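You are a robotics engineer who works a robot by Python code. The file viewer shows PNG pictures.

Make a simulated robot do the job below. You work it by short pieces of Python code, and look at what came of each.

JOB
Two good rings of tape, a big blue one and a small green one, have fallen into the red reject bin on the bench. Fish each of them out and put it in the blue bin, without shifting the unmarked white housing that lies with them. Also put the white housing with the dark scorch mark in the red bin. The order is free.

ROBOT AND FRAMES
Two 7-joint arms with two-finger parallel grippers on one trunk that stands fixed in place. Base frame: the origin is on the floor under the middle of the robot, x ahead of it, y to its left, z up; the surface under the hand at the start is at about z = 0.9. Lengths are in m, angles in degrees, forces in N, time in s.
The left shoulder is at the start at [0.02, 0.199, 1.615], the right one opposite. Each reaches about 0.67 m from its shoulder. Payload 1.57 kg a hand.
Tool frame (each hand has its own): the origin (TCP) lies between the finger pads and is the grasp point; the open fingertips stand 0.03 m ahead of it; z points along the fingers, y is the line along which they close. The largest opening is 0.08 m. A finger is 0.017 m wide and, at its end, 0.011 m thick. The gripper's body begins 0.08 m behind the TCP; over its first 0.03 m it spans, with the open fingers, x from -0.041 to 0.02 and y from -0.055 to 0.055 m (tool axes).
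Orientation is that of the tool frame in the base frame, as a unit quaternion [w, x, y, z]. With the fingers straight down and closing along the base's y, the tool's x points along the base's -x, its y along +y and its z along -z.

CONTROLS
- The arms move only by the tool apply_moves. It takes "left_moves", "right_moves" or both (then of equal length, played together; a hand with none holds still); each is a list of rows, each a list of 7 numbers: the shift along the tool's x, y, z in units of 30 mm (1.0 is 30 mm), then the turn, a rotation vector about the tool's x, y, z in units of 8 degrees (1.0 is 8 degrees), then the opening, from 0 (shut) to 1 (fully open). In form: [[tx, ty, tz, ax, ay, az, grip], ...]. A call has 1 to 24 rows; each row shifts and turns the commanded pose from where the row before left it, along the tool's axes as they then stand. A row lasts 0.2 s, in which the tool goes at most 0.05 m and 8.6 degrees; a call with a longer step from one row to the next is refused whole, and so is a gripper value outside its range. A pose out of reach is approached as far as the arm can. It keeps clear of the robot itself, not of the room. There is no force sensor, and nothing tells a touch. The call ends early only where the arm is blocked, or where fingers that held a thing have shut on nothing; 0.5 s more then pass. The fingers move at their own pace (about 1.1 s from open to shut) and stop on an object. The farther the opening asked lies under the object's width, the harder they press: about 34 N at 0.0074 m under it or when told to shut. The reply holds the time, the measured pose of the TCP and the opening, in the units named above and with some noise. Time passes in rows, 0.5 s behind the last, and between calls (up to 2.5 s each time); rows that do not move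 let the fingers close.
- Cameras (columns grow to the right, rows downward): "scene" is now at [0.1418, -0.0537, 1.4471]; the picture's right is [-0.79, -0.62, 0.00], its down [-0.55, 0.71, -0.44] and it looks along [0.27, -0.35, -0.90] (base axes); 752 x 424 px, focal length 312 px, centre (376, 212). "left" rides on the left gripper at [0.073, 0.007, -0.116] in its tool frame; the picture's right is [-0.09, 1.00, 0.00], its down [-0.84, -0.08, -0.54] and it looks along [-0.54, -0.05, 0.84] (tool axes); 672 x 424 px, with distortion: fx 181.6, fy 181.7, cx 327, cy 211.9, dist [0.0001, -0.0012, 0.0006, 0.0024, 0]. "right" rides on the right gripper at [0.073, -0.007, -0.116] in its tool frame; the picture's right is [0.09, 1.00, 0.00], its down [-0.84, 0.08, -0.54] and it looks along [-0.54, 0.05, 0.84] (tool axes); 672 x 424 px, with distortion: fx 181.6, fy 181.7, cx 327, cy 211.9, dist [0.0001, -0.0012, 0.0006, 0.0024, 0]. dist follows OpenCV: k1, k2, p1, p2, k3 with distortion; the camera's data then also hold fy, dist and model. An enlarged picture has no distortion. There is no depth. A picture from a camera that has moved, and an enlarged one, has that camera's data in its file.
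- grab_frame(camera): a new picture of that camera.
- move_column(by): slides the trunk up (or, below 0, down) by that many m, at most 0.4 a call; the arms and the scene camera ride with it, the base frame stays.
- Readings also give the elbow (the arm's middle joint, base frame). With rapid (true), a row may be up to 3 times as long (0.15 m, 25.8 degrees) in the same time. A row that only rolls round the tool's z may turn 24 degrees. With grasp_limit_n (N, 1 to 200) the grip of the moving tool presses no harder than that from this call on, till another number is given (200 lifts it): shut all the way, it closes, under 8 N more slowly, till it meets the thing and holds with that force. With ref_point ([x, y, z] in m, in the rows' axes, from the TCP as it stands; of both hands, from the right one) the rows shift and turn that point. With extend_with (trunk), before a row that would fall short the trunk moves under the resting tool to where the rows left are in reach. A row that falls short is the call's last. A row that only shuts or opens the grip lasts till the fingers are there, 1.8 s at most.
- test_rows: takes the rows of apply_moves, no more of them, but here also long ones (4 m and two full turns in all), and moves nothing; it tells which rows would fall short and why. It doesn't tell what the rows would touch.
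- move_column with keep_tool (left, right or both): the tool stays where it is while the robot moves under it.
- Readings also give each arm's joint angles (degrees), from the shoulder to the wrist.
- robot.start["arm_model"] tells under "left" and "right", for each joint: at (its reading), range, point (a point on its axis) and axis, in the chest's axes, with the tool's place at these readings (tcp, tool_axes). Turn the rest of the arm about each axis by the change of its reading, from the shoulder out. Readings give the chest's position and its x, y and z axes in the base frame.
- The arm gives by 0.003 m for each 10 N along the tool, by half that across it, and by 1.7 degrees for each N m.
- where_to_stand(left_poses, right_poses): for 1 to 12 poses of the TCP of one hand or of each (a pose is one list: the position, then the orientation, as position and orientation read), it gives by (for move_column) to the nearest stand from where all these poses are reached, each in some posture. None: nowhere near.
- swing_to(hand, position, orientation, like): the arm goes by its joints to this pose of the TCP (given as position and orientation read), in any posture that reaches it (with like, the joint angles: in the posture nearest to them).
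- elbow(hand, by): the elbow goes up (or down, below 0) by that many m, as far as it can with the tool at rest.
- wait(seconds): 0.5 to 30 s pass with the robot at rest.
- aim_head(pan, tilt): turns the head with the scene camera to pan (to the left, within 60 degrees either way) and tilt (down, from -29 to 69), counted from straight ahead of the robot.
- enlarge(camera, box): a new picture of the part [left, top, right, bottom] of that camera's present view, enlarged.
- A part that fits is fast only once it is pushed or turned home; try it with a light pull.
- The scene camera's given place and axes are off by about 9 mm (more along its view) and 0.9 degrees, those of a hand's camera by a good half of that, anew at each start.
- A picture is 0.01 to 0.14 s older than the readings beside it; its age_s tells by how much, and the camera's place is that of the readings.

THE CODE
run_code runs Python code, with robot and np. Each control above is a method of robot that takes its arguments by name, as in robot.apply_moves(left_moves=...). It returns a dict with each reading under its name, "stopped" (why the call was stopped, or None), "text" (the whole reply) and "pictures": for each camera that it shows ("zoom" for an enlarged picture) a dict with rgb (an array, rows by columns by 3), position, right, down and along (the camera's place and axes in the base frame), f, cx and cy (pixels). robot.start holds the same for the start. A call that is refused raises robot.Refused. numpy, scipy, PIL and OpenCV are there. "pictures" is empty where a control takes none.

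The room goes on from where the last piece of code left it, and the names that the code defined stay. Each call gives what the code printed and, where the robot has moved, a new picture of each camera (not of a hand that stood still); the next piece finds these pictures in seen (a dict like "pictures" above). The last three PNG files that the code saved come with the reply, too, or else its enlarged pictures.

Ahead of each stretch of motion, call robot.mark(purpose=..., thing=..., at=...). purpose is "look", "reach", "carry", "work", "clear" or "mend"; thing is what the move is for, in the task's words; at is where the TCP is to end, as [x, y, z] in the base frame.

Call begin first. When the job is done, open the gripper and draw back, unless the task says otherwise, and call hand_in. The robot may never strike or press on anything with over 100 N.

Request:
begin()

```text
The code runs in /workdir/runs/start0.
time_s: 0.0
left_position: [0.399, 0.295, 1.3274]
left_orientation: [0.0, 0.0, 1.0, 0.0]
left_width: 0.08
left_joint angles: [60.9, 46.9, -60.3, 75.1, 69.3, -92.1, 22.7]
left_elbow: [0.1868, 0.3581, 1.5412]
right_position: [0.316, -0.3272, 1.3152]
right_orientation: [0.0, 0.0, 1.0, -0.001]
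right_width: 0.0799
right_joint angles: [29.0, 58.5, -29.7, 100.1, 63.6, -97.5, 24.0]
right_elbow: [0.1072, -0.3966, 1.5061]
trunk travel left (down, up): [-0.99, 0.25]
chest position: [-0.0011, 0.0008, 1.6158]
chest axes: [[1.0, -0.0002, 0.0], [0.0002, 1.0, 0.0], [0.0, 0.0, 1.0]]
head pan, tilt: [-52.0, 63.8]
at 0 s; pictures: scene, right, left
```

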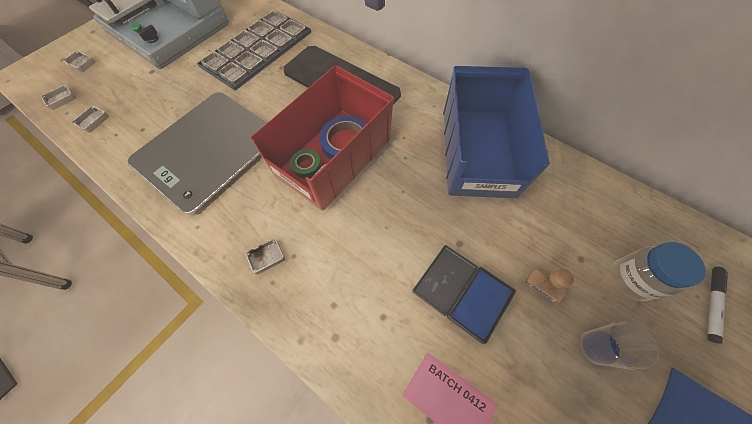

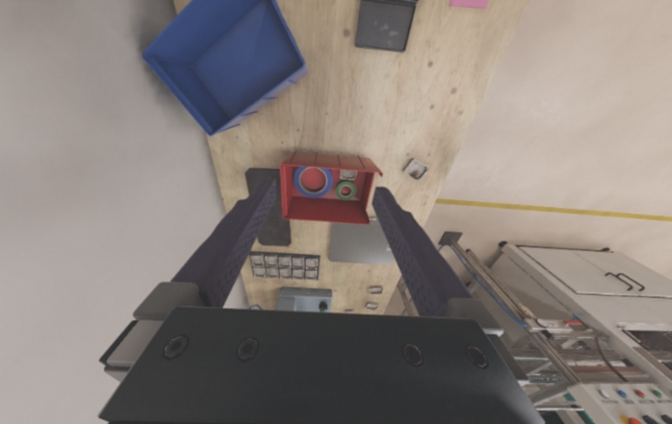

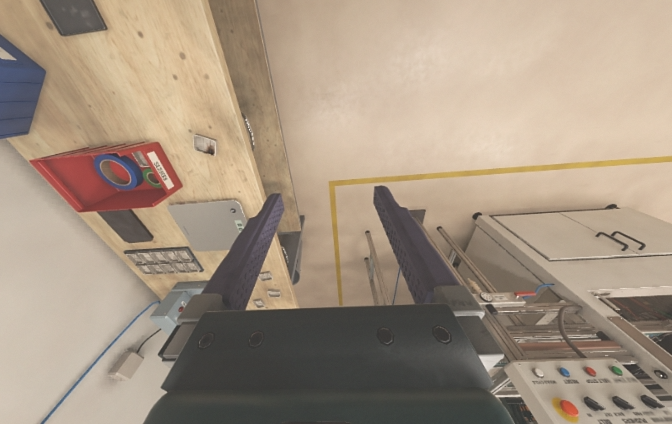

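```python
import json
s=robot.start
print({k:v for k,v in s.items() if k not in('pictures','text')})
for k,p in s['pictures'].items():
    print(k,{a:b for a,b in p.items() if a!='rgb'})
z1=robot.enlarge(camera='scene',box=[230,50,410,220])
z2=robot.enlarge(camera='right',box=[270,135,390,235])
z3=robot.enlarge(camera='scene',box=[230,225,300,290])
print({a:b for a,b in z1['pictures']['zoom'].items() if a!='rgb'}, z1['pictures']['zoom']['rgb'].shape)
```

```text
{'stopped': None, 'time_s': 0.0, 'left_position': [0.399, 0.295, 1.3274], 'left_orientation': [0.0, 0.0, 1.0, 0.0], 'left_width': 0.08, 'left_joint angles': [60.9, 46.9, -60.3, 75.1, 69.3, -92.1, 22.7], 'left_elbow': [0.1868, 0.3581, 1.5412], 'right_position': [0.316, -0.3272, 1.3152], 'right_orientation': [0.0, 0.0, 1.0, -0.001], 'right_width': 0.0799, 'right_joint angles': [29.0, 58.5, -29.7, 100.1, 63.6, -97.5, 24.0], 'right_elbow': [0.1072, -0.3966, 1.5061], 'trunk travel left (down, up)': [-0.99, 0.25], 'chest position': [-0.0011, 0.0008, 1.6158], 'chest axes': [[1.0, -0.0002, 0.0], [0.0002, 1.0, 0.0], [0.0, 0.0, 1.0]], 'head pan, tilt': [-52.0, 63.8], 'arm_model': {'left': {'at': [60.92, 46.87, -60.26, 75.09, 69.29, -92.07, 22.71], 'range': [[-66.0, 170.0], [-23.0, 147.0], [-147.0, 147.0], [2.0, 144.0], [-164.0, 164.0], [-115.0, 115.0], [-172.0, 172.0]], 'point': [[0.02, 0.1378, 0.0], [0.02, 0.1989, 0.0], [0.0629, 0.2513, -0.0238], [0.1838, 0.358, -0.0762], [0.2587, 0.3532, -0.0829], [0.3971, 0.2952, -0.0775], [0.3971, 0.2952, -0.1325]], 'axis': [[0.0, -1.0, 0.0], [0.486, 0.0, 0.874], [-0.5975, -0.7298, 0.3322], [-0.1055, -0.3392, -0.9348], [-0.9218, 0.3859, -0.036], [-0.3862, -0.9224, 0.0], [0.0001, 0.0, 1.0]], 'slides': [False, False, False, False, False, False, False], 'tcp': [0.3971, 0.2952, -0.2875],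 'tool_axes': [[-1.0, 0.0, 0.0001], [0.0, 1.0, 0.0], [-0.0001, 0.0, -1.0]]}, 'right': {'at': [28.96, 58.53, -29.68, 100.12, 63.56, -97.53, 24.02], 'range': [[-66.0, 170.0], [-23.0, 147.0], [-147.0, 147.0], [2.0, 144.0], [-164.0, 164.0], [-115.0, 115.0], [-172.0, 172.0]], 'point': [[0.02, -0.1378, 0.0], [0.02, -0.1989, 0.0], [0.0381, -0.2601, -0.0328], [0.1057, -0.3962, -0.1079], [0.1807, -0.3884, -0.1102], [0.3166, -0.3277, -0.0907], [0.3166, -0.3278, -0.1457]], 'axis': [[0.0, -1.0, 0.0], [-0.875, 0.0, -0.4842], [0.2528, -0.8529, -0.4568], [0.0745, -0.4535, 0.8881], [0.9053, 0.4043, 0.1305], [0.4077, -0.9131, 0.0009], [-0.0002, -0.0011, -1.0]], 'slides': [False, False, False, False, False, False, False], 'tcp': [0.3165, -0.3279, -0.3007], 'tool_axes': [[-1.0, -0.0007, 0.0002], [-0.0007, 1.0, -0.0011], [-0.0002, -0.0011, -1.0]]}}}
scene {'position': array([ 0.1418, -0.0537,  1.4471]), 'right': array([-0.7879, -0.6158,  0.    ]), 'down': array([-0.5526,  0.7071, -0.4411]), 'along': array([ 0.2717, -0.3476, -0.8974]), 'f': 312.2, 'cx': 376.0, 'cy': 212.0, 'age_s': 0.042}
right {'position': array([ 0.2446, -0.3347,  1.4304]), 'right': array([-9.320e-02,  9.956e-01,  5.000e-04]), 'down': array([0.8378, 0.0781, 0.5404]), 'along': array([ 0.538 ,  0.0508, -0.8414]), 'f': 181.6, 'cx': 327.0, 'cy': 211.9, 'fy': 181.7, 'dist': array([ 0.0001, -0.0012,  0.0006,  0.0024,  0.    ]), 'model': 'radial', 'age_s': 0.023}
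left {'position': array([0.3244, 0.3019, 1.4443]), 'right': array([ 0.0928,  0.9957, -0.0014]), 'down': array([ 0.8356, -0.0771,  0.5438]), 'along': array([ 0.5414, -0.0516, -0.8392]), 'f': 181.6, 'cx': 327.0, 'cy': 211.9, 'fy': 181.7, 'dist': array([ 0.0001, -0.0012,  0.0006,  0.0024,  0.    ]), 'model': 'radial', 'age_s': 0.025}
{'position': array([ 0.1418, -0.0537,  1.4471]), 'right': array([-0.7879, -0.6158,  0.    ]), 'down': array([-0.5526,  0.7071, -0.4411]), 'along': array([ 0.2717, -0.3476, -0.8974]), 'f': 778.6, 'cx': 515.7, 'cy': 404.0, 'age_s': 0.042} (424, 752, 3)
at 0 s; pictures: 002_zoom.png, 003_zoom.png, 004_zoom.png
```

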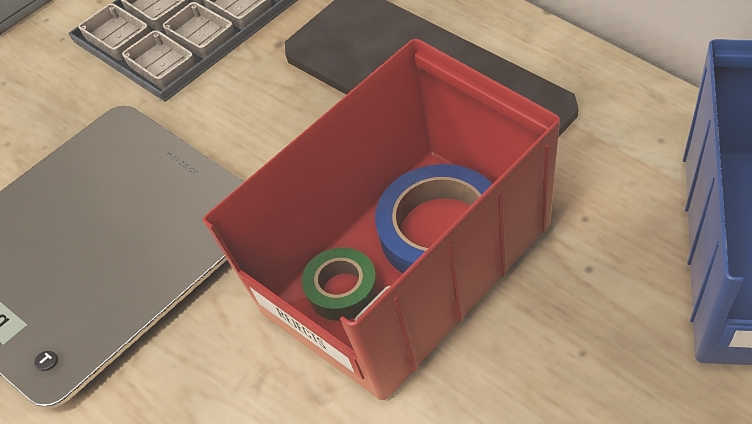

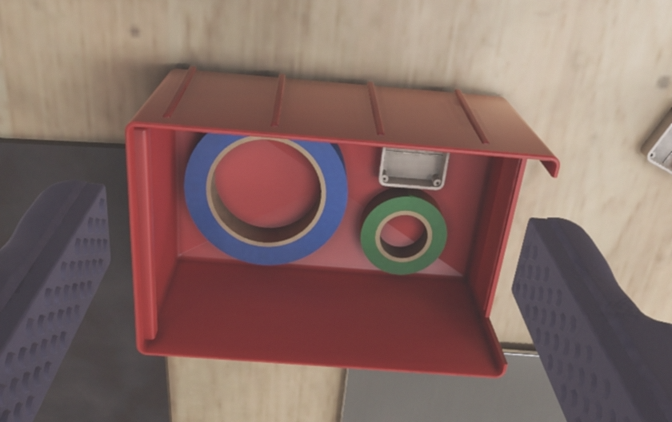

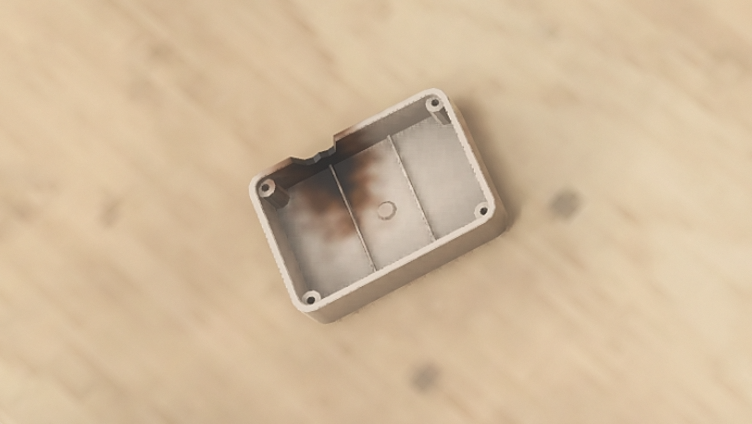

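```python
from PIL import Image
import cv2
Z1=z1['pictures']['zoom'];Z2=z2['pictures']['zoom'];Z3=z3['pictures']['zoom']
def zoom(cam,box):
    return robot.enlarge(camera=cam,box=box)['pictures']['zoom']
Z4=zoom('scene',[20,30,140,145])
Z5=zoom('scene',[190,0,320,100])
Z6=zoom('left',[20,120,230,230])
def ray(p,u,v):
    x=(u-p['cx'])/p['f']; y=(v-p['cy'])/p.get('fy',p['f'])
    if p.get('dist') is not None:
        K=np.array([[p['f'],0,p['cx']],[0,p.get('fy',p['f']),p['cy']],[0,0,1]])
        x,y=cv2.undistortPoints(np.array([[[u,v]]],float),K,np.array(p['dist'],float))[0,0]
    d=np.array(p['along'])+x*np.array(p['right'])+y*np.array(p['down'])
    return np.array(p['position']),d/np.linalg.norm(d)
def onz(p,u,v,z):
    o,d=ray(p,u,v); return o+d*(z-o[2])/d[2]
def tri(*obs):
    A=np.zeros((3,3));b=np.zeros(3);R=[]
    for p,u,v in obs:
        o,d=ray(p,u,v);M=np.eye(3)-np.outer(d,d);A+=M;b+=M@o;R.append((o,M))
    X=np.linalg.solve(A,b)
    return X.round(4),[round(float(np.linalg.norm(M@(X-o))),4) for o,M in R]
def proj(p,X):
    d=np.array(X)-p['position']; z=d@p['along']
    return np.array([p['cx']+p['f']*(d@p['right'])/z,p['cy']+p.get('fy',p['f'])*(d@p['down'])/z])
for Z in (Z2,Z6): print({a:b for a,b in Z.items() if a!='rgb'})
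```

```text
{'position': array([ 0.2446, -0.3347,  1.4304]), 'right': array([-9.320e-02,  9.956e-01,  5.000e-04]), 'down': array([0.8378, 0.0781, 0.5404]), 'along': array([ 0.538 ,  0.0508, -0.8414]), 'f': 765.8, 'cx': 324.1, 'cy': 324.9, 'age_s': 0.023}
{'position': array([0.3244, 0.3019, 1.4443]), 'right': array([ 0.0928,  0.9957, -0.0014]), 'down': array([ 0.8356, -0.0771,  0.5438]), 'along': array([ 0.5414, -0.0516, -0.8392]), 'f': 560.2, 'cx': 972.3, 'cy': 328.5, 'age_s': 0.025}
at 0 s; pictures: 005_zoom.png, 006_zoom.png, 007_zoom.png
```

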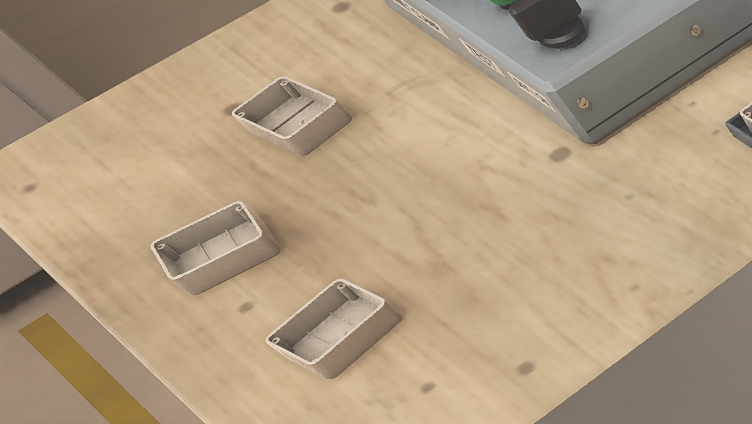

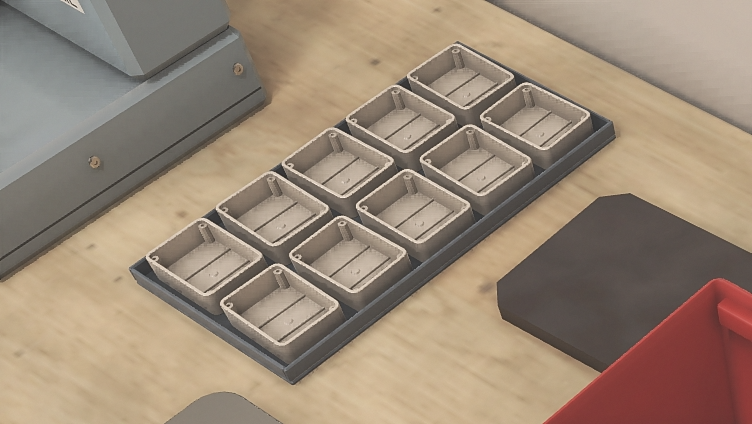

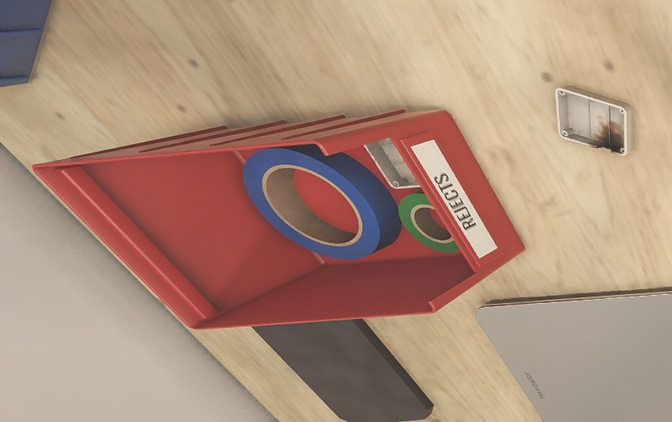

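```python
print('back+x',tri((Z1,415,40),(Z2,138,352),(Z6,193,328)),tri((Z1,415,40),(Z2,138,352)))
print('back-x',tri((Z1,558,116),(Z2,127,124),(Z6,34,167)),tri((Z1,558,116),(Z2,127,124)))
print('front+x',tri((Z1,206,220),(Z2,505,374),(Z6,436,311)),tri((Z1,206,220),(Z2,505,374)))
print('front-x',tri((Z1,354,325),(Z2,557,159),(Z6,320,141)))
print('blue',tri((Z1,440,213),(Z2,266,191),(Z6,311,205)))
print('green',tri((Z1,339,277),(Z2,403,236),(Z6,432,223)))
Z7=zoom('right',[385,140,445,200])
Z8=zoom('left',[180,120,230,170])
Z9=zoom('scene',[420,50,570,210])
```

```text
back+x (array([ 0.5355, -0.4273,  1.0192]), [0.0025, 0.0037, 0.0021]) (array([ 0.5423, -0.4308,  1.0121]), [0.0021, 0.0021])
back-x (array([ 0.3893, -0.4278,  1.019 ]), [0.0045, 0.0021, 0.0031]) (array([ 0.3907, -0.4281,  1.0197]), [0.0032, 0.0032])
front+x (array([ 0.5302, -0.1928,  1.0235]), [0.0075, 0.0046, 0.0042]) (array([ 0.519 , -0.1938,  1.035 ]), [0.0041, 0.0041])
front-x (array([ 0.3864, -0.194 ,  1.0213]), [0.005, 0.0034, 0.0034])
blue (array([ 0.4596, -0.356 ,  0.9258]), [0.0023, 0.0006, 0.0018])
green (array([ 0.4874, -0.2558,  0.9208]), [0.004, 0.0024, 0.0021])
at 0 s; pictures: 008_zoom.png, 009_zoom.png, 010_zoom.png
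```

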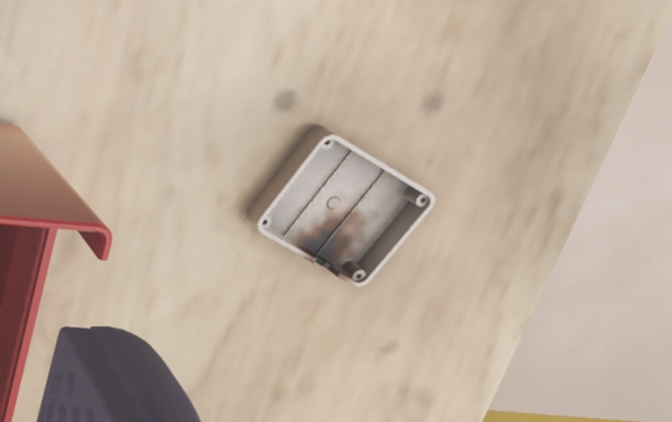

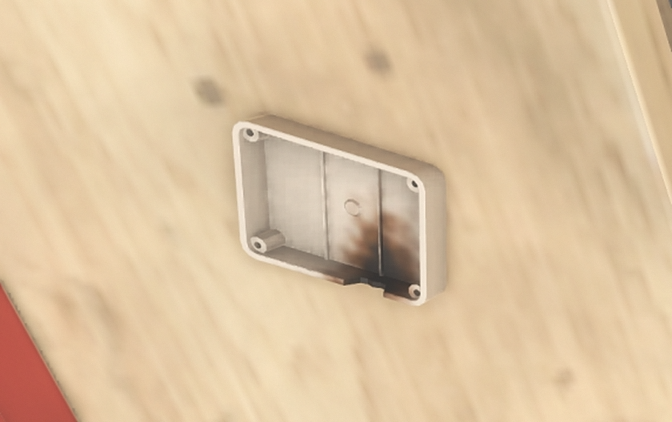

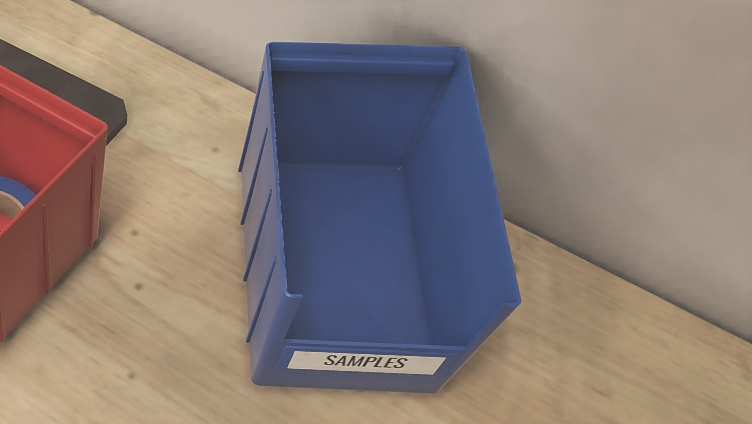

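```python
for n,a,b,c in [('A',(266,188),(359,274),(416,292)),('B',(434,103),(265,222),(258,245)),('C',(483,211),(327,143),(250,132)),('D',(311,297),(422,201),(414,183)),('k1',(565,205),(285,100),(208,91)),('k2',(426,377),(432,102),(377,61)),('ctr',(386,210),(333,203),(352,207))]:
    print(n,tri((Z3,*a),(Z7,*b),(Z8,*c)))
ZR=zoom('right',[275,148,387,219])
ZR2=zoom('right',[130,0,350,140])
ZR3=zoom('right',[330,0,520,120])
```

```text
A (array([ 0.4353, -0.0449,  0.9104]), [0.0092, 0.0069, 0.0061])
B (array([ 0.416 , -0.0919,  0.9105]), [0.0081, 0.0059, 0.0052])
C (array([ 0.3815, -0.0777,  0.9104]), [0.0085, 0.0062, 0.0054])
D (array([ 0.4013, -0.0309,  0.9106]), [0.0098, 0.0071, 0.006])
k1 (array([ 0.3695, -0.0942,  0.8978]), [0.0082, 0.0061, 0.0053])
k2 (array([ 0.3653, -0.0349,  0.8974]), [0.0097, 0.0074, 0.0061])
ctr (array([ 0.4086, -0.0614,  0.9002]), [0.0089, 0.0065, 0.0056])
at 0 s; pictures: 011_zoom.png, 012_zoom.png, 013_zoom.png
```

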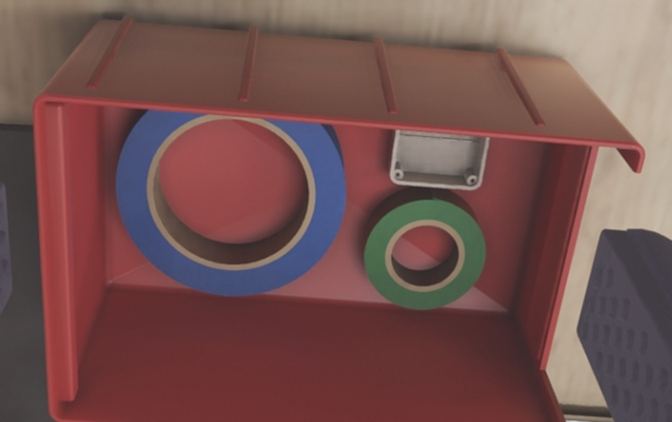

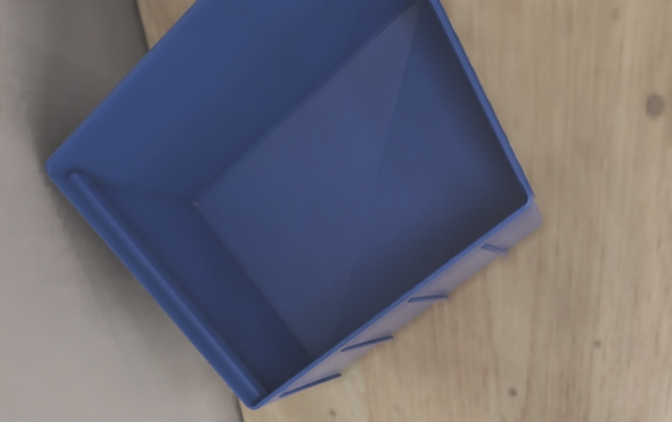

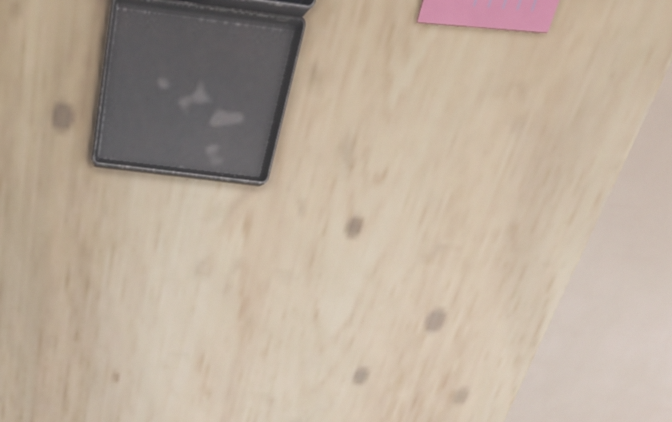

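```python
ZS3=zoom('scene',[270,220,560,400])
ZL3=zoom('left',[0,0,220,140])
ZS4=zoom('scene',[270,105,395,185])
```

```text
at 0 s; pictures: 014_zoom.png, 015_zoom.png, 016_zoom.png
```

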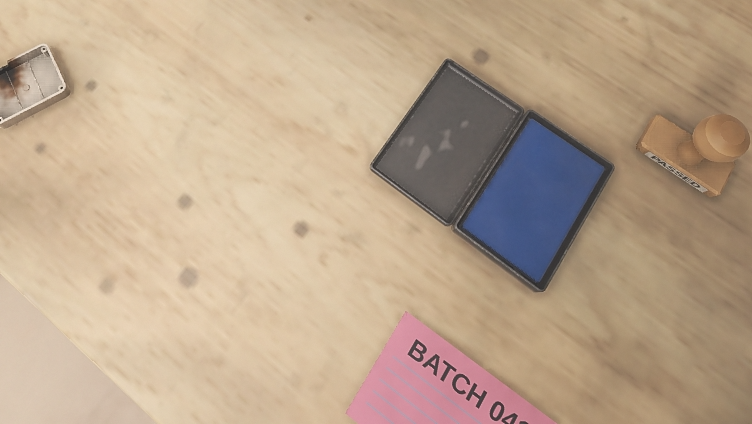

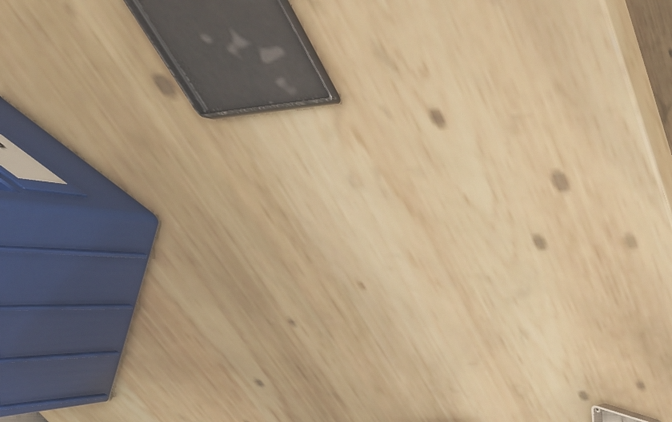

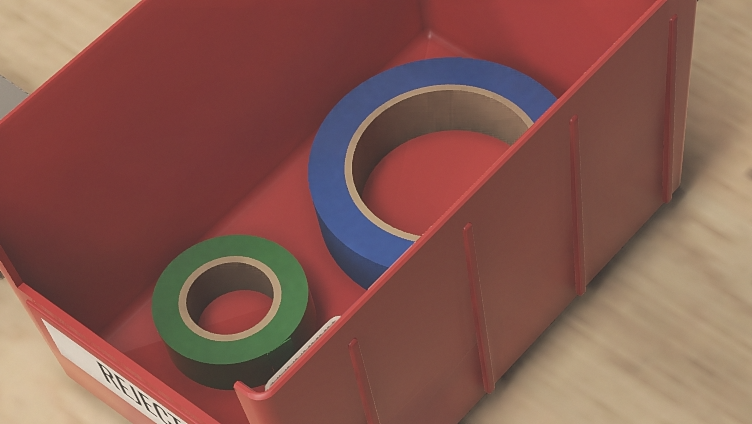

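```python
from scipy.optimize import least_squares
from scipy.spatial.transform import Rotation as Rot
for Z in (Z1,Z3,Z4,Z5,Z9,ZS3,ZS4): Z['cam']='scene'
for Z in (Z2,Z7,ZR,ZR2,ZR3): Z['cam']='right'
for Z in (Z6,Z8,ZL3): Z['cam']='left'
def zoom(cam,box):
    p=robot.enlarge(camera=cam,box=box)['pictures']['zoom']; p['cam']=cam; return p
P0={k:dict(v,cam=k) for k,v in robot.start['pictures'].items()}
pts={}
for n,a,b,c in [('hA',(266,188),(359,274),(416,292)),('hB',(434,103),(265,222),(258,245)),('hC',(483,211),(327,143),(250,132)),('hD',(311,297),(422,201),(414,183)),('t_k1',(565,205),(285,100),(208,91)),('t_k2',(426,377),(432,102),(377,61)),('hctr',(386,210),(333,203),(352,207))]:
    pts[n]=[(Z3,*a),(Z7,*b),(Z8,*c)]
pts['t_k3']=[(ZS3,480.5,56.5),(ZR3,62,116),(ZL3,164,85)]
pts['t_k4']=[(ZS3,301,229),(ZR3,354,227),(ZL3,437,118)]
pts['t_k5']=[(ZS3,188,277),(ZR3,435,320),(ZL3,560,181)]
pts['t_k6']=[(ZS3,184.5,202),(ZR3,361,375.5),(ZL3,539.5,242)]
pts['t_k7']=[(ZS3,308,18),(ZR3,116,377),(ZL3,362,285)]
pts['t_k8']=[(Z9,134.5,233),(Z2,135,32),(ZL3,259,382.5)]
pts['t_k9']=[(Z9,138,286.5),(ZR2,513,393),(ZL3,292,322)]
pts['rb+x']=[(Z1,415,41),(Z2,140,351),(Z6,193,327)]
pts['rb-x']=[(Z1,557,116),(Z2,128,125),(Z6,35,167)]
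pts['rfloor']=[(ZS4,430,36),(ZR,108,284),(Z6,323,263)]
pts['green']=[(ZS4,230,299),(ZR,425,255)]
def corr(p,c):
    R=np.array([p['right'],p['down'],p['along']]).T
    U,_,Vt=np.linalg.svd(R);R=U@Vt
    q=dict(p); q['position']=p['position']+R@c[:3]
    R2=R@Rot.from_rotvec(c[3:]).as_matrix()
    q['right'],q['down'],q['along']=R2.T
    return q
cams=['scene','right','left']
def bundle(pts,verbose=True,extra=None):
    names=list(pts)
    X0=np.array([tri(*pts[n])[0] for n in names])
    def res(v):
        C=v[:18].reshape(3,6); zt=v[18]; X=v[19:].reshape(-1,3); r=[]
        for n,x in zip(names,X):
            for p,u,w in pts[n]:
                q=corr(p,C[cams.index(p['cam'])]); r+=list((proj(q,x)-[u,w])/1.0)
        for n,x in zip(names,X):
            if n.startswith('t_'): r.append((x[2]-zt)/0.0002)
        r+=list(C[0]/([0.005,0.005,0.008]+[np.radians(0.55)]*3))
        for i in (1,2): r+=list(C[i]/([0.003,0.003,0.0045]+[np.radians(0.3)]*3))
        r.append((zt-0.9)/0.01)
        if extra: r+=extra(C)
        return np.array(r)
    sol=least_squares(res,np.r_[np.zeros(18),0.9,X0.ravel()],x_scale=0.01,loss='soft_l1',f_scale=2)
    v=sol.x; C=dict(zip(cams,v[:18].reshape(3,6))); X=dict(zip(names,v[19:].reshape(-1,3)))
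    if verbose:
        cov=np.linalg.pinv(sol.jac.T@sol.jac); sd=np.sqrt(np.diag(cov))
        for k in C: print(k,(C[k][:3]*1000).round(1),np.degrees(C[k][3:]).round(2))
        print('zt',v[18].round(4),sd[18].round(4))
        for i,n in enumerate(names): print(n,X[n].round(4),(sd[19+3*i:22+3*i]*1000).round(1),[np.round(np.linalg.norm(proj(corr(p,C[p['cam']]),X[n])-[u,w]),1) for p,u,w in pts[n]])
    return C,v[18],X
C,zt,X=bundle(pts)
cc=lambda p: corr(p,C[p['cam']])
```

```text
scene [  7.1   3.6 -22.7] [ 0.31 -0.88  0.93]
right [-0.6  4.7  7.3] [-0.03 -0.17  0.49]
left [-0.2 -2.5  1. ] [-0.11 -0.64 -0.9 ]
zt 0.9071 0.0049
hA [ 0.4392 -0.0456  0.9199] [3.4 2.6 4.8] [np.float64(0.1), np.float64(1.3), np.float64(0.9)]
hB [ 0.4197 -0.0927  0.9201] [3.4 2.6 4.8] [np.float64(0.3), np.float64(0.3), np.float64(0.6)]
hC [ 0.3852 -0.0783  0.9198] [3.3 2.6 4.8] [np.float64(0.4), np.float64(0.8), np.float64(0.2)]
hD [ 0.4053 -0.0315  0.9198] [3.3 2.5 4.8] [np.float64(0.9), np.float64(0.8), np.float64(1.3)]
t_k1 [ 0.3733 -0.0947  0.9072] [3.3 2.6 4.9] [np.float64(0.7), np.float64(0.3), np.float64(1.2)]
t_k2 [ 0.3693 -0.0352  0.9071] [3.3 2.5 4.9] [np.float64(0.0), np.float64(0.3), np.float64(0.2)]
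hctr [ 0.4123 -0.0621  0.9099] [3.4 2.6 4.9] [np.float64(0.2), np.float64(0.4), np.float64(0.2)]
t_k3 [ 0.1394 -0.3033  0.9072] [3.8 3.4 4.9] [np.float64(1.2), np.float64(0.5), np.float64(1.9)]
t_k4 [ 0.1749 -0.1091  0.9071] [3.4 2.7 4.9] [np.float64(0.4), np.float64(0.1), np.float64(0.3)]
t_k5 [ 0.2187 -0.0342  0.9071] [3.3 2.6 4.9] [np.float64(0.3), np.float64(0.6), np.float64(0.9)]
t_k6 [ 0.2547 -0.0719  0.9071] [3.3 2.6 4.9] [np.float64(0.1), np.float64(0.3), np.float64(0.3)]
t_k7 [ 0.2702 -0.2461  0.9072] [3.5 3.1 4.9] [np.float64(0.4), np.float64(0.5), np.float64(0.8)]
t_k8 [ 0.3706 -0.4458  0.9071] [4.1 4.2 4.9] [np.float64(1.7), np.float64(0.6), np.float64(41.5)]
t_k9 [ 0.3358 -0.4022  0.9071] [4.  3.9 4.9] [np.float64(1.6), np.float64(0.8), np.float64(66.3)]
rb+x [ 0.5331 -0.425   1.0337] [4.4 4.  4.6] [np.float64(0.8), np.float64(0.1), np.float64(1.0)]
rb-x [ 0.3896 -0.4249  1.0335] [3.9 3.8 4.6] [np.float64(1.2), np.float64(0.8), np.float64(0.2)]
rfloor [ 0.5273 -0.4192  0.9167] [4.5 4.1 5.3] [np.float64(1.2), np.float64(0.6), np.float64(1.6)]
green [ 0.4899 -0.2561  0.9317] [3.9 3.2 5. ] [np.float64(0.5), np.float64(0.7)]
at 0 s; pictures: none, as the robot has not moved
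```

```python
pts['t_k8']=pts['t_k8'][:2]; pts['t_k9']=pts['t_k9'][:2]
pts['bb1']=[(Z9,269,44),(ZR2,252,407)]
pts['bb2']=[(Z9,463,49),(ZR2,48,165)]
pts['bf1']=[(Z9,287,294),(ZR2,532,202)]
pts['bfloor']=[(Z9,401,168),(ZR2,195,204)]
C,zt,X=bundle(pts)
ZRa=zoom('right',[240,240,400,320])
ZRb=zoom('right',[240,160,420,240])
ZSa=zoom('scene',[340,0,420,45])
```

```text
scene [  5.5   4.8 -21.9] [-0.   -0.76  0.85]
right [-0.3  2.1  9. ] [-0.   -0.04  0.57]
left [-0.7 -0.3 -0.8] [ 0.21 -0.1  -0.59]
zt 0.9022 0.0047
hA [ 0.4386 -0.0424  0.9147] [3.1 2.5 4.7] [np.float64(0.1), np.float64(1.2), np.float64(1.1)]
hB [ 0.4189 -0.0897  0.9148] [3.1 2.5 4.6] [np.float64(0.3), np.float64(0.2), np.float64(0.6)]
hC [ 0.3843 -0.0752  0.9147] [3.  2.5 4.6] [np.float64(0.4), np.float64(0.8), np.float64(0.2)]
hD [ 0.4044 -0.0283  0.9149] [3.1 2.5 4.6] [np.float64(0.8), np.float64(0.8), np.float64(1.1)]
t_k1 [ 0.3722 -0.0917  0.9023] [3.1 2.5 4.7] [np.float64(0.5), np.float64(0.1), np.float64(0.5)]
t_k2 [ 0.3682 -0.0319  0.9022] [3.  2.4 4.7] [np.float64(0.0), np.float64(0.4), np.float64(0.2)]
hctr [ 0.4115 -0.0589  0.9046] [3.1 2.5 4.7] [np.float64(0.2), np.float64(0.5), np.float64(0.2)]
t_k3 [ 0.1375 -0.3012  0.9022] [3.5 3.2 4.7] [np.float64(0.8), np.float64(0.4), np.float64(0.2)]
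t_k4 [ 0.1728 -0.1064  0.9022] [3.2 2.6 4.7] [np.float64(0.1), np.float64(0.1), np.float64(0.1)]
t_k5 [ 0.2167 -0.0311  0.9022] [3.  2.5 4.7] [np.float64(0.5), np.float64(0.3), np.float64(0.4)]
t_k6 [ 0.253  -0.069   0.9022] [3.  2.5 4.7] [np.float64(0.2), np.float64(0.2), np.float64(0.1)]
t_k7 [ 0.2688 -0.2436  0.9022] [3.2 2.9 4.7] [np.float64(0.4), np.float64(0.4), np.float64(0.4)]
t_k8 [ 0.3696 -0.4449  0.9022] [3.7 4.  4.7] [np.float64(0.4), np.float64(0.3)]
t_k9 [ 0.3348 -0.4015  0.9022] [3.5 3.8 4.7] [np.float64(0.1), np.float64(0.1)]
rb+x [ 0.5345 -0.4247  1.0258] [3.9 3.8 4.4] [np.float64(0.2), np.float64(0.4), np.float64(0.3)]
rb-x [ 0.3897 -0.4246  1.0258] [3.5 3.7 4.3] [np.float64(2.5), np.float64(0.9), np.float64(0.7)]
rfloor [ 0.5284 -0.4186  0.9079] [4.  3.9 5. ] [np.float64(0.7), np.float64(0.9), np.float64(0.3)]
green [ 0.4899 -0.254   0.9253] [3.5 3.  4.7] [np.float64(0.4), np.float64(0.5)]
bb1 [ 0.3387 -0.5647  1.0276] [3.8 4.9 4.9] [np.float64(0.1), np.float64(0.1)]
bb2 [ 0.2184 -0.6436  1.0294] [4.  5.7 5.1] [np.float64(0.9), np.float64(0.4)]
bf1 [ 0.2108 -0.3745  1.0267] [3.3 3.4 4.4] [np.float64(1.4), np.float64(0.9)]
bfloor [ 0.2218 -0.6393  0.9081] [4.1 5.7 5.9] [np.float64(0.7), np.float64(0.4)]
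at 0 s; pictures: 017_zoom.png, 018_zoom.png, 019_zoom.png
```

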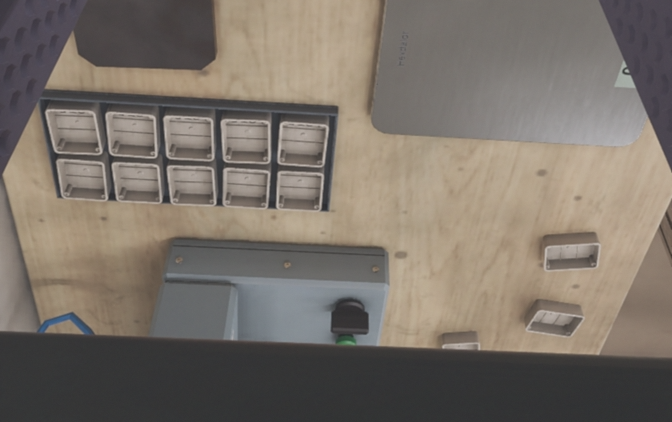

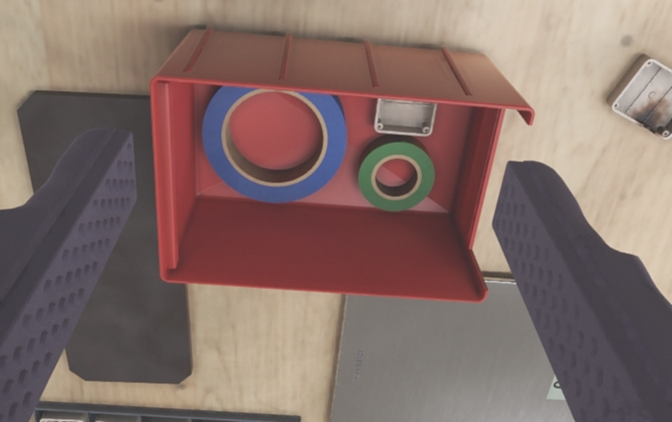

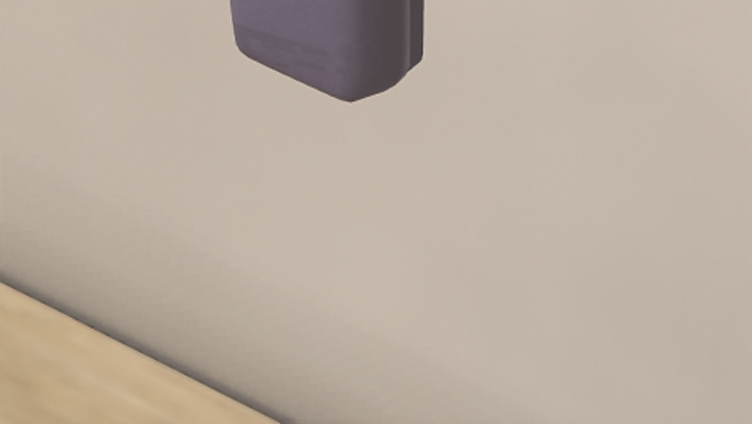

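```python
pts['t_k10']=[(Z4,559,154),(ZRa,400.5,255)]
pts['t_k11']=[(Z4,526,369),(ZRa,542,173)]
pts['t_k12']=[(Z4,428,387),(ZRa,578,198)]
pts['s1']=[(Z4,583,103),(ZRa,376,269)]
pts['s2']=[(Z5,95,162),(ZRa,288,265)]
pts['s3']=[(Z5,238,69),(ZRa,180,260)]
C,zt,X=bundle(pts)
def q2R(q): return Rot.from_quat([q[1],q[2],q[3],q[0]]).as_matrix()
def R2q(R):
    q=Rot.from_matrix(R).as_quat(); return [float(q[3]),float(q[0]),float(q[1]),float(q[2])]
pR=np.array(s['right_position']);RR=q2R(s['right_orientation'])
for t in ([.0085,-.04,.03],[-.0085,-.04,.03],[.0085,.04,.03],[-.0085,.04,.03]):
    W=pR+RR@t; print(t,proj(ZRb,W).round(),proj(cc(ZRb),W).round())
for t in ([.0085,-.04,.03],[-.0085,-.04,.03],[.0085,-.051,.03]):
    W=pR+RR@t; print(t,proj(ZSa,W).round(),proj(cc(ZSa),W).round())
print(ZSa['f'],ZRb['f'])
```

```text
scene [  4.5   3.2 -22.6] [-0.18 -0.61  0.76]
right [-0.2  1.6  8.7] [ 0.02 -0.05  0.55]
left [-0.6 -0.3 -0.9] [ 0.29 -0.08 -0.59]
zt 0.9017 0.0046
hA [ 0.438  -0.0423  0.9141] [3.  2.5 4.6] [np.float64(0.2), np.float64(1.2), np.float64(1.2)]
hB [ 0.4184 -0.0896  0.9141] [3.  2.5 4.6] [np.float64(0.3), np.float64(0.2), np.float64(0.6)]
hC [ 0.3837 -0.0751  0.9141] [2.9 2.4 4.6] [np.float64(0.3), np.float64(0.7), np.float64(0.2)]
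hD [ 0.4038 -0.0281  0.9143] [2.9 2.4 4.6] [np.float64(0.7), np.float64(0.7), np.float64(1.1)]
t_k1 [ 0.3716 -0.0916  0.9017] [2.9 2.5 4.6] [np.float64(0.5), np.float64(0.2), np.float64(0.4)]
t_k2 [ 0.3675 -0.0318  0.9017] [2.9 2.4 4.6] [np.float64(0.1), np.float64(0.5), np.float64(0.2)]
hctr [ 0.4109 -0.0588  0.904 ] [2.9 2.5 4.6] [np.float64(0.3), np.float64(0.5), np.float64(0.2)]
t_k3 [ 0.1366 -0.3015  0.9017] [3.3 3.2 4.6] [np.float64(0.4), np.float64(0.3), np.float64(0.2)]
t_k4 [ 0.1719 -0.1065  0.9017] [3.  2.5 4.6] [np.float64(0.1), np.float64(0.2), np.float64(0.2)]
t_k5 [ 0.2159 -0.0311  0.9017] [2.9 2.4 4.6] [np.float64(0.5), np.float64(0.3), np.float64(0.4)]
t_k6 [ 0.2523 -0.0689  0.9017] [2.9 2.4 4.6] [np.float64(0.3), np.float64(0.2), np.float64(0.0)]
t_k7 [ 0.2681 -0.2438  0.9017] [3.  2.9 4.6] [np.float64(0.5), np.float64(0.4), np.float64(0.5)]
t_k8 [ 0.3689 -0.4452  0.9017] [3.5 4.  4.6] [np.float64(0.4), np.float64(0.3)]
t_k9 [ 0.3341 -0.4018  0.9017] [3.3 3.7 4.6] [np.float64(0.1), np.float64(0.1)]
rb+x [ 0.5343 -0.4249  1.0249] [3.7 3.8 4.3] [np.float64(0.4), np.float64(0.5), np.float64(0.4)]
rb-x [ 0.3893 -0.4249  1.0251] [3.3 3.6 4.3] [np.float64(2.9), np.float64(1.1), np.float64(0.7)]
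rfloor [ 0.528  -0.4189  0.9067] [3.8 3.9 4.9] [np.float64(1.0), np.float64(1.3), np.float64(0.5)]
green [ 0.4894 -0.254   0.9244] [3.3 3.  4.7] [np.float64(0.2), np.float64(0.3)]
bb1 [ 0.3382 -0.5648  1.0276] [3.7 4.8 4.8] [np.float64(0.4), np.float64(0.3)]
bb2 [ 0.2178 -0.643   1.0304] [3.8 5.5 4.9] [np.float64(1.1), np.float64(0.5)]
bf1 [ 0.2103 -0.3745  1.0275] [3.2 3.3 4.3] [np.float64(1.2), np.float64(0.8)]
bfloor [ 0.2211 -0.6394  0.9084] [3.9 5.6 5.8] [np.float64(0.9), np.float64(0.5)]
t_k10 [ 1.0218 -0.2277  0.9017] [6.6 4.2 4.6] [np.float64(0.2), np.float64(0.4)]
t_k11 [ 0.8707 -0.098   0.9017] [5.3 3.5 4.6] [np.float64(0.3), np.float64(0.6)]
t_k12 [ 0.9078 -0.0517  0.9017] [5.5 3.6 4.6] [np.float64(0.3), np.float64(0.5)]
s1 [ 1.0026 -0.2579  0.9328] [7.  4.2 5.2] [np.float64(0.2), np.float64(0.3)]
s2 [ 1.0005 -0.3526  0.9339] [7.2 4.6 5.3] [np.float64(0.0), np.float64(0.1)]
s3 [ 0.9999 -0.4671  0.9344] [7.6 5.2 5.4] [np.float64(0.1), np.float64(0.1)]
[0.0085, -0.04, 0.03] [157. 131.] [148. 119.]
[-0.0085, -0.04, 0.03] [160. 198.] [152. 189.]
[0.0085, 0.04, 0.03] [503. 161.] [513. 147.]
[-0.0085, 0.04, 0.03] [487. 224.] [497. 214.]
[0.0085, -0.04, 0.03] [ 952. -380.] [ 871. -269.]
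[-0.0085, -0.04, 0.03] [ 813. -434.] [ 742. -319.]
[0.0085, -0.051, 0.03] [1010. -425.] [ 926. -314.]
2934.6 677.9
at 0 s; pictures: none, as the robot has not moved
```

```python
def ortho(p,z,x0,x1,y0,y1,res=0.0004,grid=0.02):
    # picture: right=+y, down=+x
    xs=np.arange(x0,x1,res);ys=np.arange(y0,y1,res)
    Yg,Xg=np.meshgrid(ys,xs)
    D=np.stack([Xg,Yg,np.full_like(Xg,z)],-1)-p['position']
    zz=D@p['along'];u=p['cx']+p['f']*(D@p['right'])/zz;v=p['cy']+p.get('fy',p['f'])*(D@p['down'])/zz
    im=cv2.remap(np.ascontiguousarray(p['rgb']),u.astype(np.float32),v.astype(np.float32),cv2.INTER_CUBIC)
    ov=im.copy()
    for gx in np.arange(np.ceil(x0/grid)*grid,x1,grid):
        r=int(round((gx-x0)/res));cv2.line(ov,(0,r),(im.shape[1],r),(255,255,0),1);cv2.putText(im,'%.2f'%gx,(2,r-2),0,0.4,(255,255,255),1);cv2.putText(ov,'%.2f'%gx,(2,r-2),0,0.4,(255,255,255),1)
    for gy in np.arange(np.ceil(y0/grid)*grid,y1,grid):
        c=int(round((gy-y0)/res));cv2.line(ov,(c,0),(c,im.shape[0]),(255,255,0),1);cv2.putText(im,'%.2f'%gy,(c+2,12),0,0.4,(255,255,255),1);cv2.putText(ov,'%.2f'%gy,(c+2,12),0,0.4,(255,255,255),1)
    return cv2.addWeighted(im,0.7,ov,0.3,0)
def save(im,n): Image.fromarray(im).save(n)
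save(ortho(cc(ZR),0.926,0.37,0.55,-0.44,-0.17),'o1.png')
save(ortho(cc(ZS4),0.926,0.37,0.55,-0.44,-0.17),'o2.png')
save(ortho(cc(ZR),0.905,0.37,0.55,-0.44,-0.17),'o3.png')
for t in ([.0085,.04,.03],[-.0085,.04,.03],[.0085,.051,.03],[-.0085,.051,.03]):
    W=pR+RR@t; print(t,proj(ZSa,W).round(),proj(cc(ZSa),W).round())
```

```text
[0.0085, 0.04, 0.03] [482.  -9.] [432.  97.]
[-0.0085, 0.04, 0.03] [337. -76.] [298.  37.]
[0.0085, 0.051, 0.03] [410.  48.] [365. 153.]
[-0.0085, 0.051, 0.03] [264. -21.] [231.  91.]
at 0 s; pictures: o1.png, o2.png, o3.png
```

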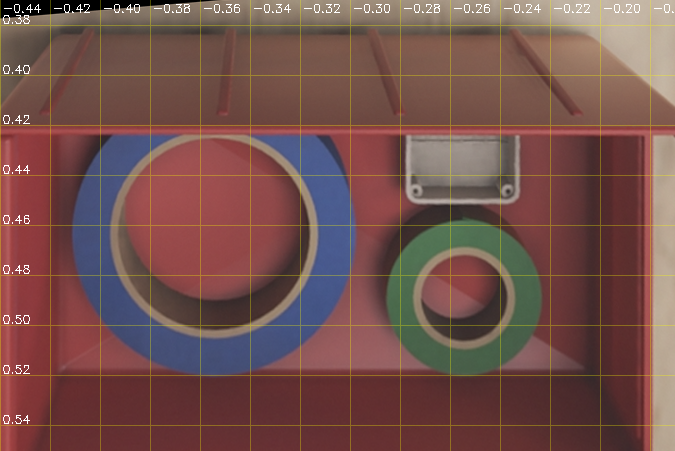

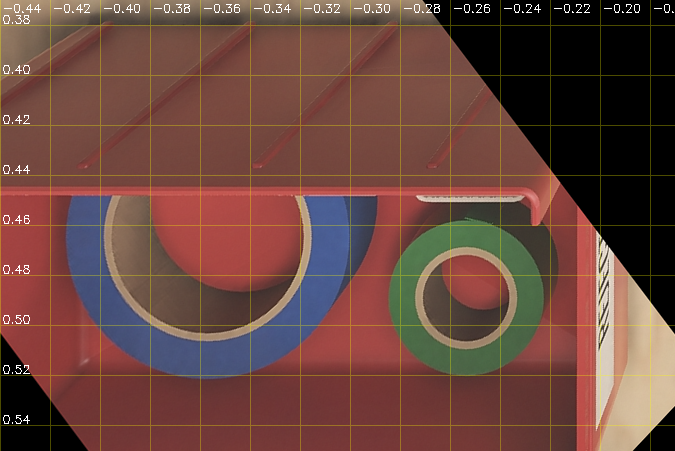

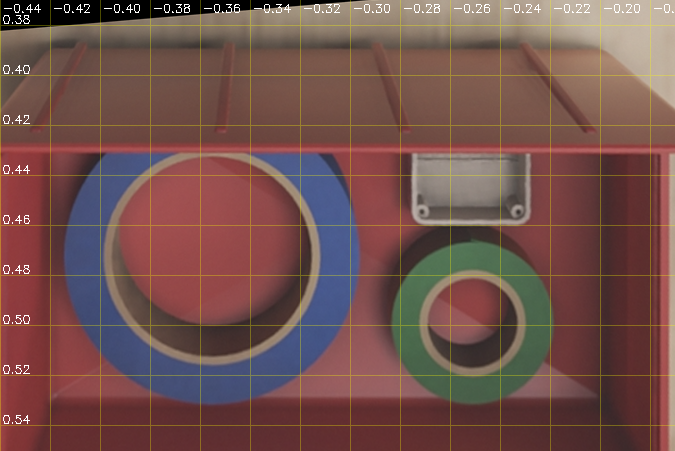

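```python
S0=cc(P0['scene']);R0=cc(P0['right']);L0=cc(P0['left'])
for n,uv in [('edge',(2,92)),('edge',(200,283)),('edge',(344,423)),('pink',(429,353)),('pink',(403,394)),('jar',(640,285)),('cup',(600,345)),('bluething',(672,368)),('wall',(750,232)),('wall',(300,10)),('stamp',(548,288))]:
    print(n,onz(S0,*uv,0.902).round(3))
print('stool',onz(S0,66,284,0).round(2),onz(S0,28,238,0).round(2))
print('line',onz(S0,198,300,0).round(2),onz(S0,78,422,0).round(2))
def Rtool(yaw,tilt=0,tdir=0):
    # yaw: turn about base z from the start orientation; tilt: fingers lean toward the direction tdir (deg from +x)
    R=Rot.from_euler('z',yaw,degrees=True).as_matrix()@np.diag([-1.,1,-1])
    d=np.radians(tdir); ax=np.array([np.sin(d),-np.cos(d),0])
    return Rot.from_rotvec(ax*np.radians(tilt)).as_matrix()@R
for n,p,R in [('blue90',[.461,-.3075,.943],Rtool(0)),('blue120',[.4375,-.314,.943],Rtool(30)),('green',[.4895,-.254,.94],Rtool(0)),('green8',[.4895,-.254,.94],Rtool(0,8)),('green15',[.4895,-.254,.94],Rtool(0,15)),('hous',[.411,-.059,.935],Rtool(-23)),('bluebin',[.22,-.47,.945],Rtool(-33))]:
    print(n,robot.where_to_stand(right_poses=[list(p)+R2q(R)])['text'])
ZSb=zoom('scene',[376,212,752,424])
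ZLb=zoom('left',[150,0,500,200])
```

```text
edge [1.268 0.046 0.902]
edge [0.473 0.049 0.902]
edge [0.127 0.052 0.902]
pink [ 0.078 -0.107  0.902]
pink [ 0.078 -0.034  0.902]
jar [-0.158 -0.428  0.902]
cup [-0.138 -0.289  0.902]
bluething [-0.24  -0.325  0.902]
wall [-0.291 -0.657  0.902]
wall [ 0.889 -0.649  0.902]
stamp [-0.031 -0.325  0.902]
stool [1.53 0.6  0.  ] [1.91 0.59 0.  ]
line [0.96 0.26 0.  ] [0.96 0.86 0.  ]
blue90 by: None
blue120 by: -0.4
green by: None
green8 by: None
green15 by: -0.5
hous by: -0.5
bluebin by: -0.3
at 0 s; pictures: scene, 027_zoom.png, 028_zoom.png
```

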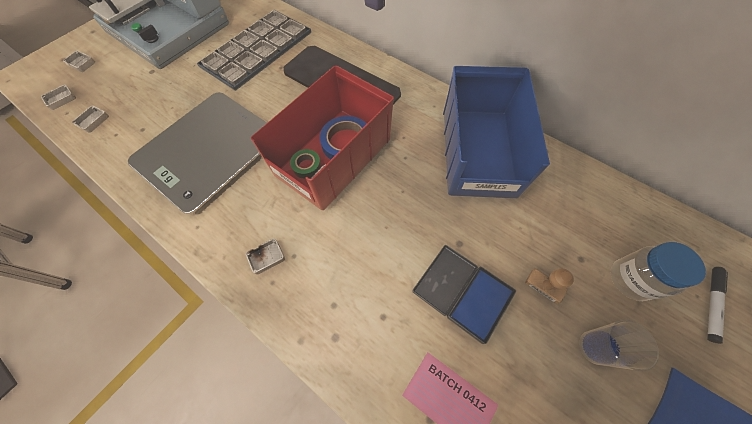

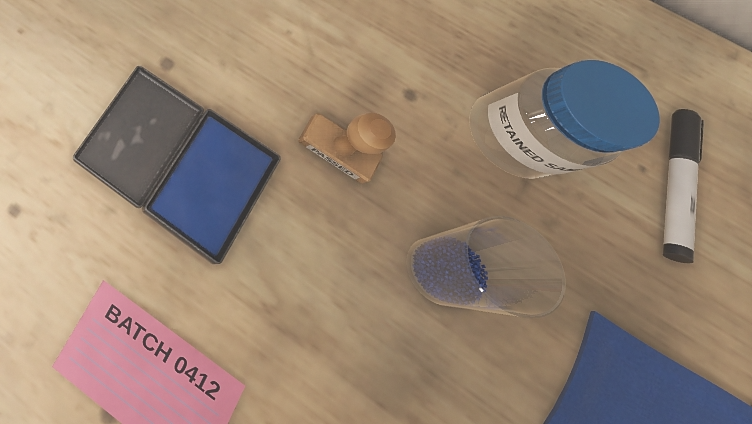

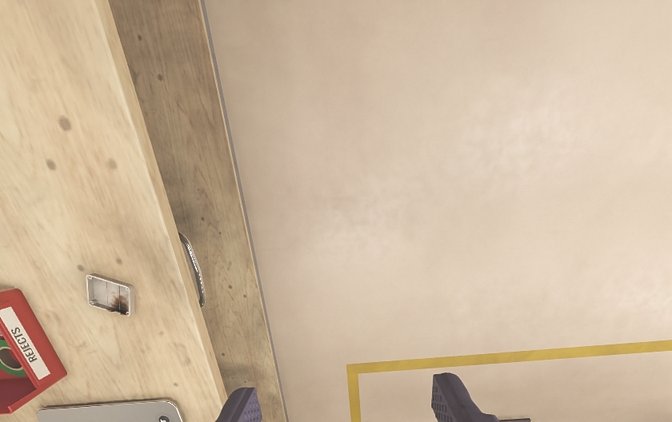

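```python
AM=robot.start['arm_model']['right']
def fk(q,am=AM):
    T=np.eye(4);P=[]
    for i in range(7):
        a=np.array(am['axis'][i]);a=a/np.linalg.norm(a);p=np.array(am['point'][i])
        P.append(T[:3,:3]@p+T[:3,3])
        R=Rot.from_rotvec(a*np.radians(q[i]-am['at'][i])).as_matrix()
        M=np.eye(4);M[:3,:3]=R;M[:3,3]=p-R@p;T=T@M
    return T[:3,:3]@am['tcp']+T[:3,3],T[:3,:3]@np.array(am['tool_axes']).T,np.array(P)
for e in (2,10,15,20,25,30,35,40,50,60):
    q=list(AM['at']);q[3]=e;_,_,P=fk(q);print(e,np.linalg.norm(P[5]-P[1]).round(4))
def row(p0,R0_,p1,R1,g):
    return [float(v) for v in np.r_[R0_.T@(np.array(p1)-p0)/0.03,np.degrees(Rot.from_matrix(R0_.T@R1).as_rotvec())/8,g]]
def test(p,R,by):
    p=np.array(p)-[0,0,by]
    return robot.test_rows(right_moves=[row(pR,RR,p,R,0.4)])
r=test([.411,-.059,.935],Rtool(-23),-0.33);print({k:v for k,v in r.items() if k!='pictures'})
for n,p,R in [('blue90',[.461,-.3075,.943],Rtool(0)),('blue120',[.4375,-.314,.943],Rtool(30)),('green8',[.4895,-.254,.94],Rtool(0,8)),('green15',[.4895,-.254,.94],Rtool(0,15)),('hous',[.411,-.059,.935],Rtool(-23)),('bluebin',[.22,-.47,.945],Rtool(-33))]:
    for by in (-0.3,-0.38):
        print(n,by,test(p,R,by)['text'])
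```

```text
2 0.4609
10 0.4629
15 0.463
20 0.4622
25 0.4605
30 0.458
35 0.4546
40 0.4503
50 0.4392
60 0.4247
{'stopped': None, 'text': 'every row is in reach', 'every row is in reach': ''}
blue90 -0.3 right hand would fall short: row 1 (row 1: the arm is stretched; short by 0.022 m and 0.0 degrees; the last pose is in reach with the trunk moved by -0.1 m; with extend_with the robot looks for a place from which the rows are in reach)
blue90 -0.38 every row is in reach
blue120 -0.3 every row is in reach
blue120 -0.38 every row is in reach
green8 -0.3 right hand would fall short: row 1 (row 1: the arm is stretched; short by 0.015 m and 1.0 degrees; the last pose is in reach with the trunk moved by -0.05 m; with extend_with the robot looks for a place from which the rows are in reach)
green8 -0.38 every row is in reach
green15 -0.3 every row is in reach
green15 -0.38 every row is in reach
hous -0.3 every row is in reach
hous -0.38 every row is in reach
bluebin -0.3 every row is in reach
bluebin -0.38 every row is in reach
at 0 s; pictures: scene
```

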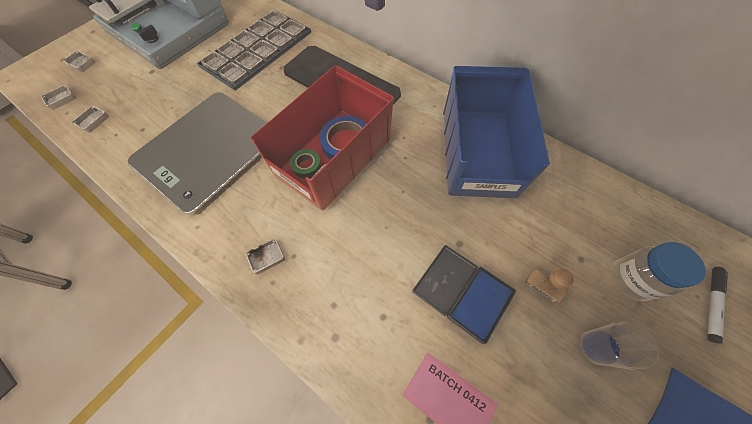

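```python
import re
def short(t):
    if 'every row' in t: return 'ok'
    return t[t.find('(')+1:][:110]
for x,y in [(0.0,0.0),(0.1,0.0),(0.13,-0.05),(-0.1,0.0)]:
    for z in (1.15,1.25,1.3,1.35,1.4,1.45,1.5):
        tl=90 if z>1.29 else 50
        R=Rtool(-90,tl,90)
        print(x,y,z,short(test([x,y,z],R,0)['text']))
```

```text
0.0 0.0 1.15 ok
0.0 0.0 1.25 ok
0.0 0.0 1.3 ok
0.0 0.0 1.35 ok
0.0 0.0 1.4 ok
0.0 0.0 1.45 row 1: joint 4 at its end (1 is at the shoulder); short by 0.131 m and 33.0 degrees; the last pose is in reach
0.0 0.0 1.5 row 1: joint 4 at its end (1 is at the shoulder); short by 0.166 m and 40.0 degrees; the last pose is in reach
0.1 0.0 1.15 ok
0.1 0.0 1.25 ok
0.1 0.0 1.3 ok
0.1 0.0 1.35 ok
0.1 0.0 1.4 ok
0.1 0.0 1.45 row 1: the arm would meet the robot's body; short by 0.061 m and 18.0 degrees; the last pose is in reach with 
0.1 0.0 1.5 row 1: the arm would meet the robot's body; short by 0.098 m and 27.0 degrees; the last pose is in reach with 
0.13 -0.05 1.15 ok
0.13 -0.05 1.25 ok
0.13 -0.05 1.3 ok
0.13 -0.05 1.35 ok
0.13 -0.05 1.4 ok
0.13 -0.05 1.45 row 1: the arm would meet the robot's body; short by 0.019 m and 6.0 degrees; the last pose is in reach with t
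0.13 -0.05 1.5 row 1: the arm would meet the robot's body; short by 0.064 m and 20.0 degrees; the last pose is in reach with 
-0.1 0.0 1.15 ok
-0.1 0.0 1.25 row 1: joint 4 at its end (1 is at the shoulder); short by 0.234 m and 44.0 degrees; another posture of the ar
-0.1 0.0 1.3 ok
-0.1 0.0 1.35 ok
-0.1 0.0 1.4 row 1: joint 4 at its end (1 is at the shoulder); short by 0.174 m and 38.0 degrees; another posture of the ar
-0.1 0.0 1.45 row 1: joint 4 at its end (1 is at the shoulder); short by 0.235 m and 51.0 degrees; another posture of the ar
-0.1 0.0 1.5 row 1: joint 4 at its end (1 is at the shoulder); short by 0.263 m and 55.0 degrees; the last pose is in reach
at 0 s; pictures: scene
```

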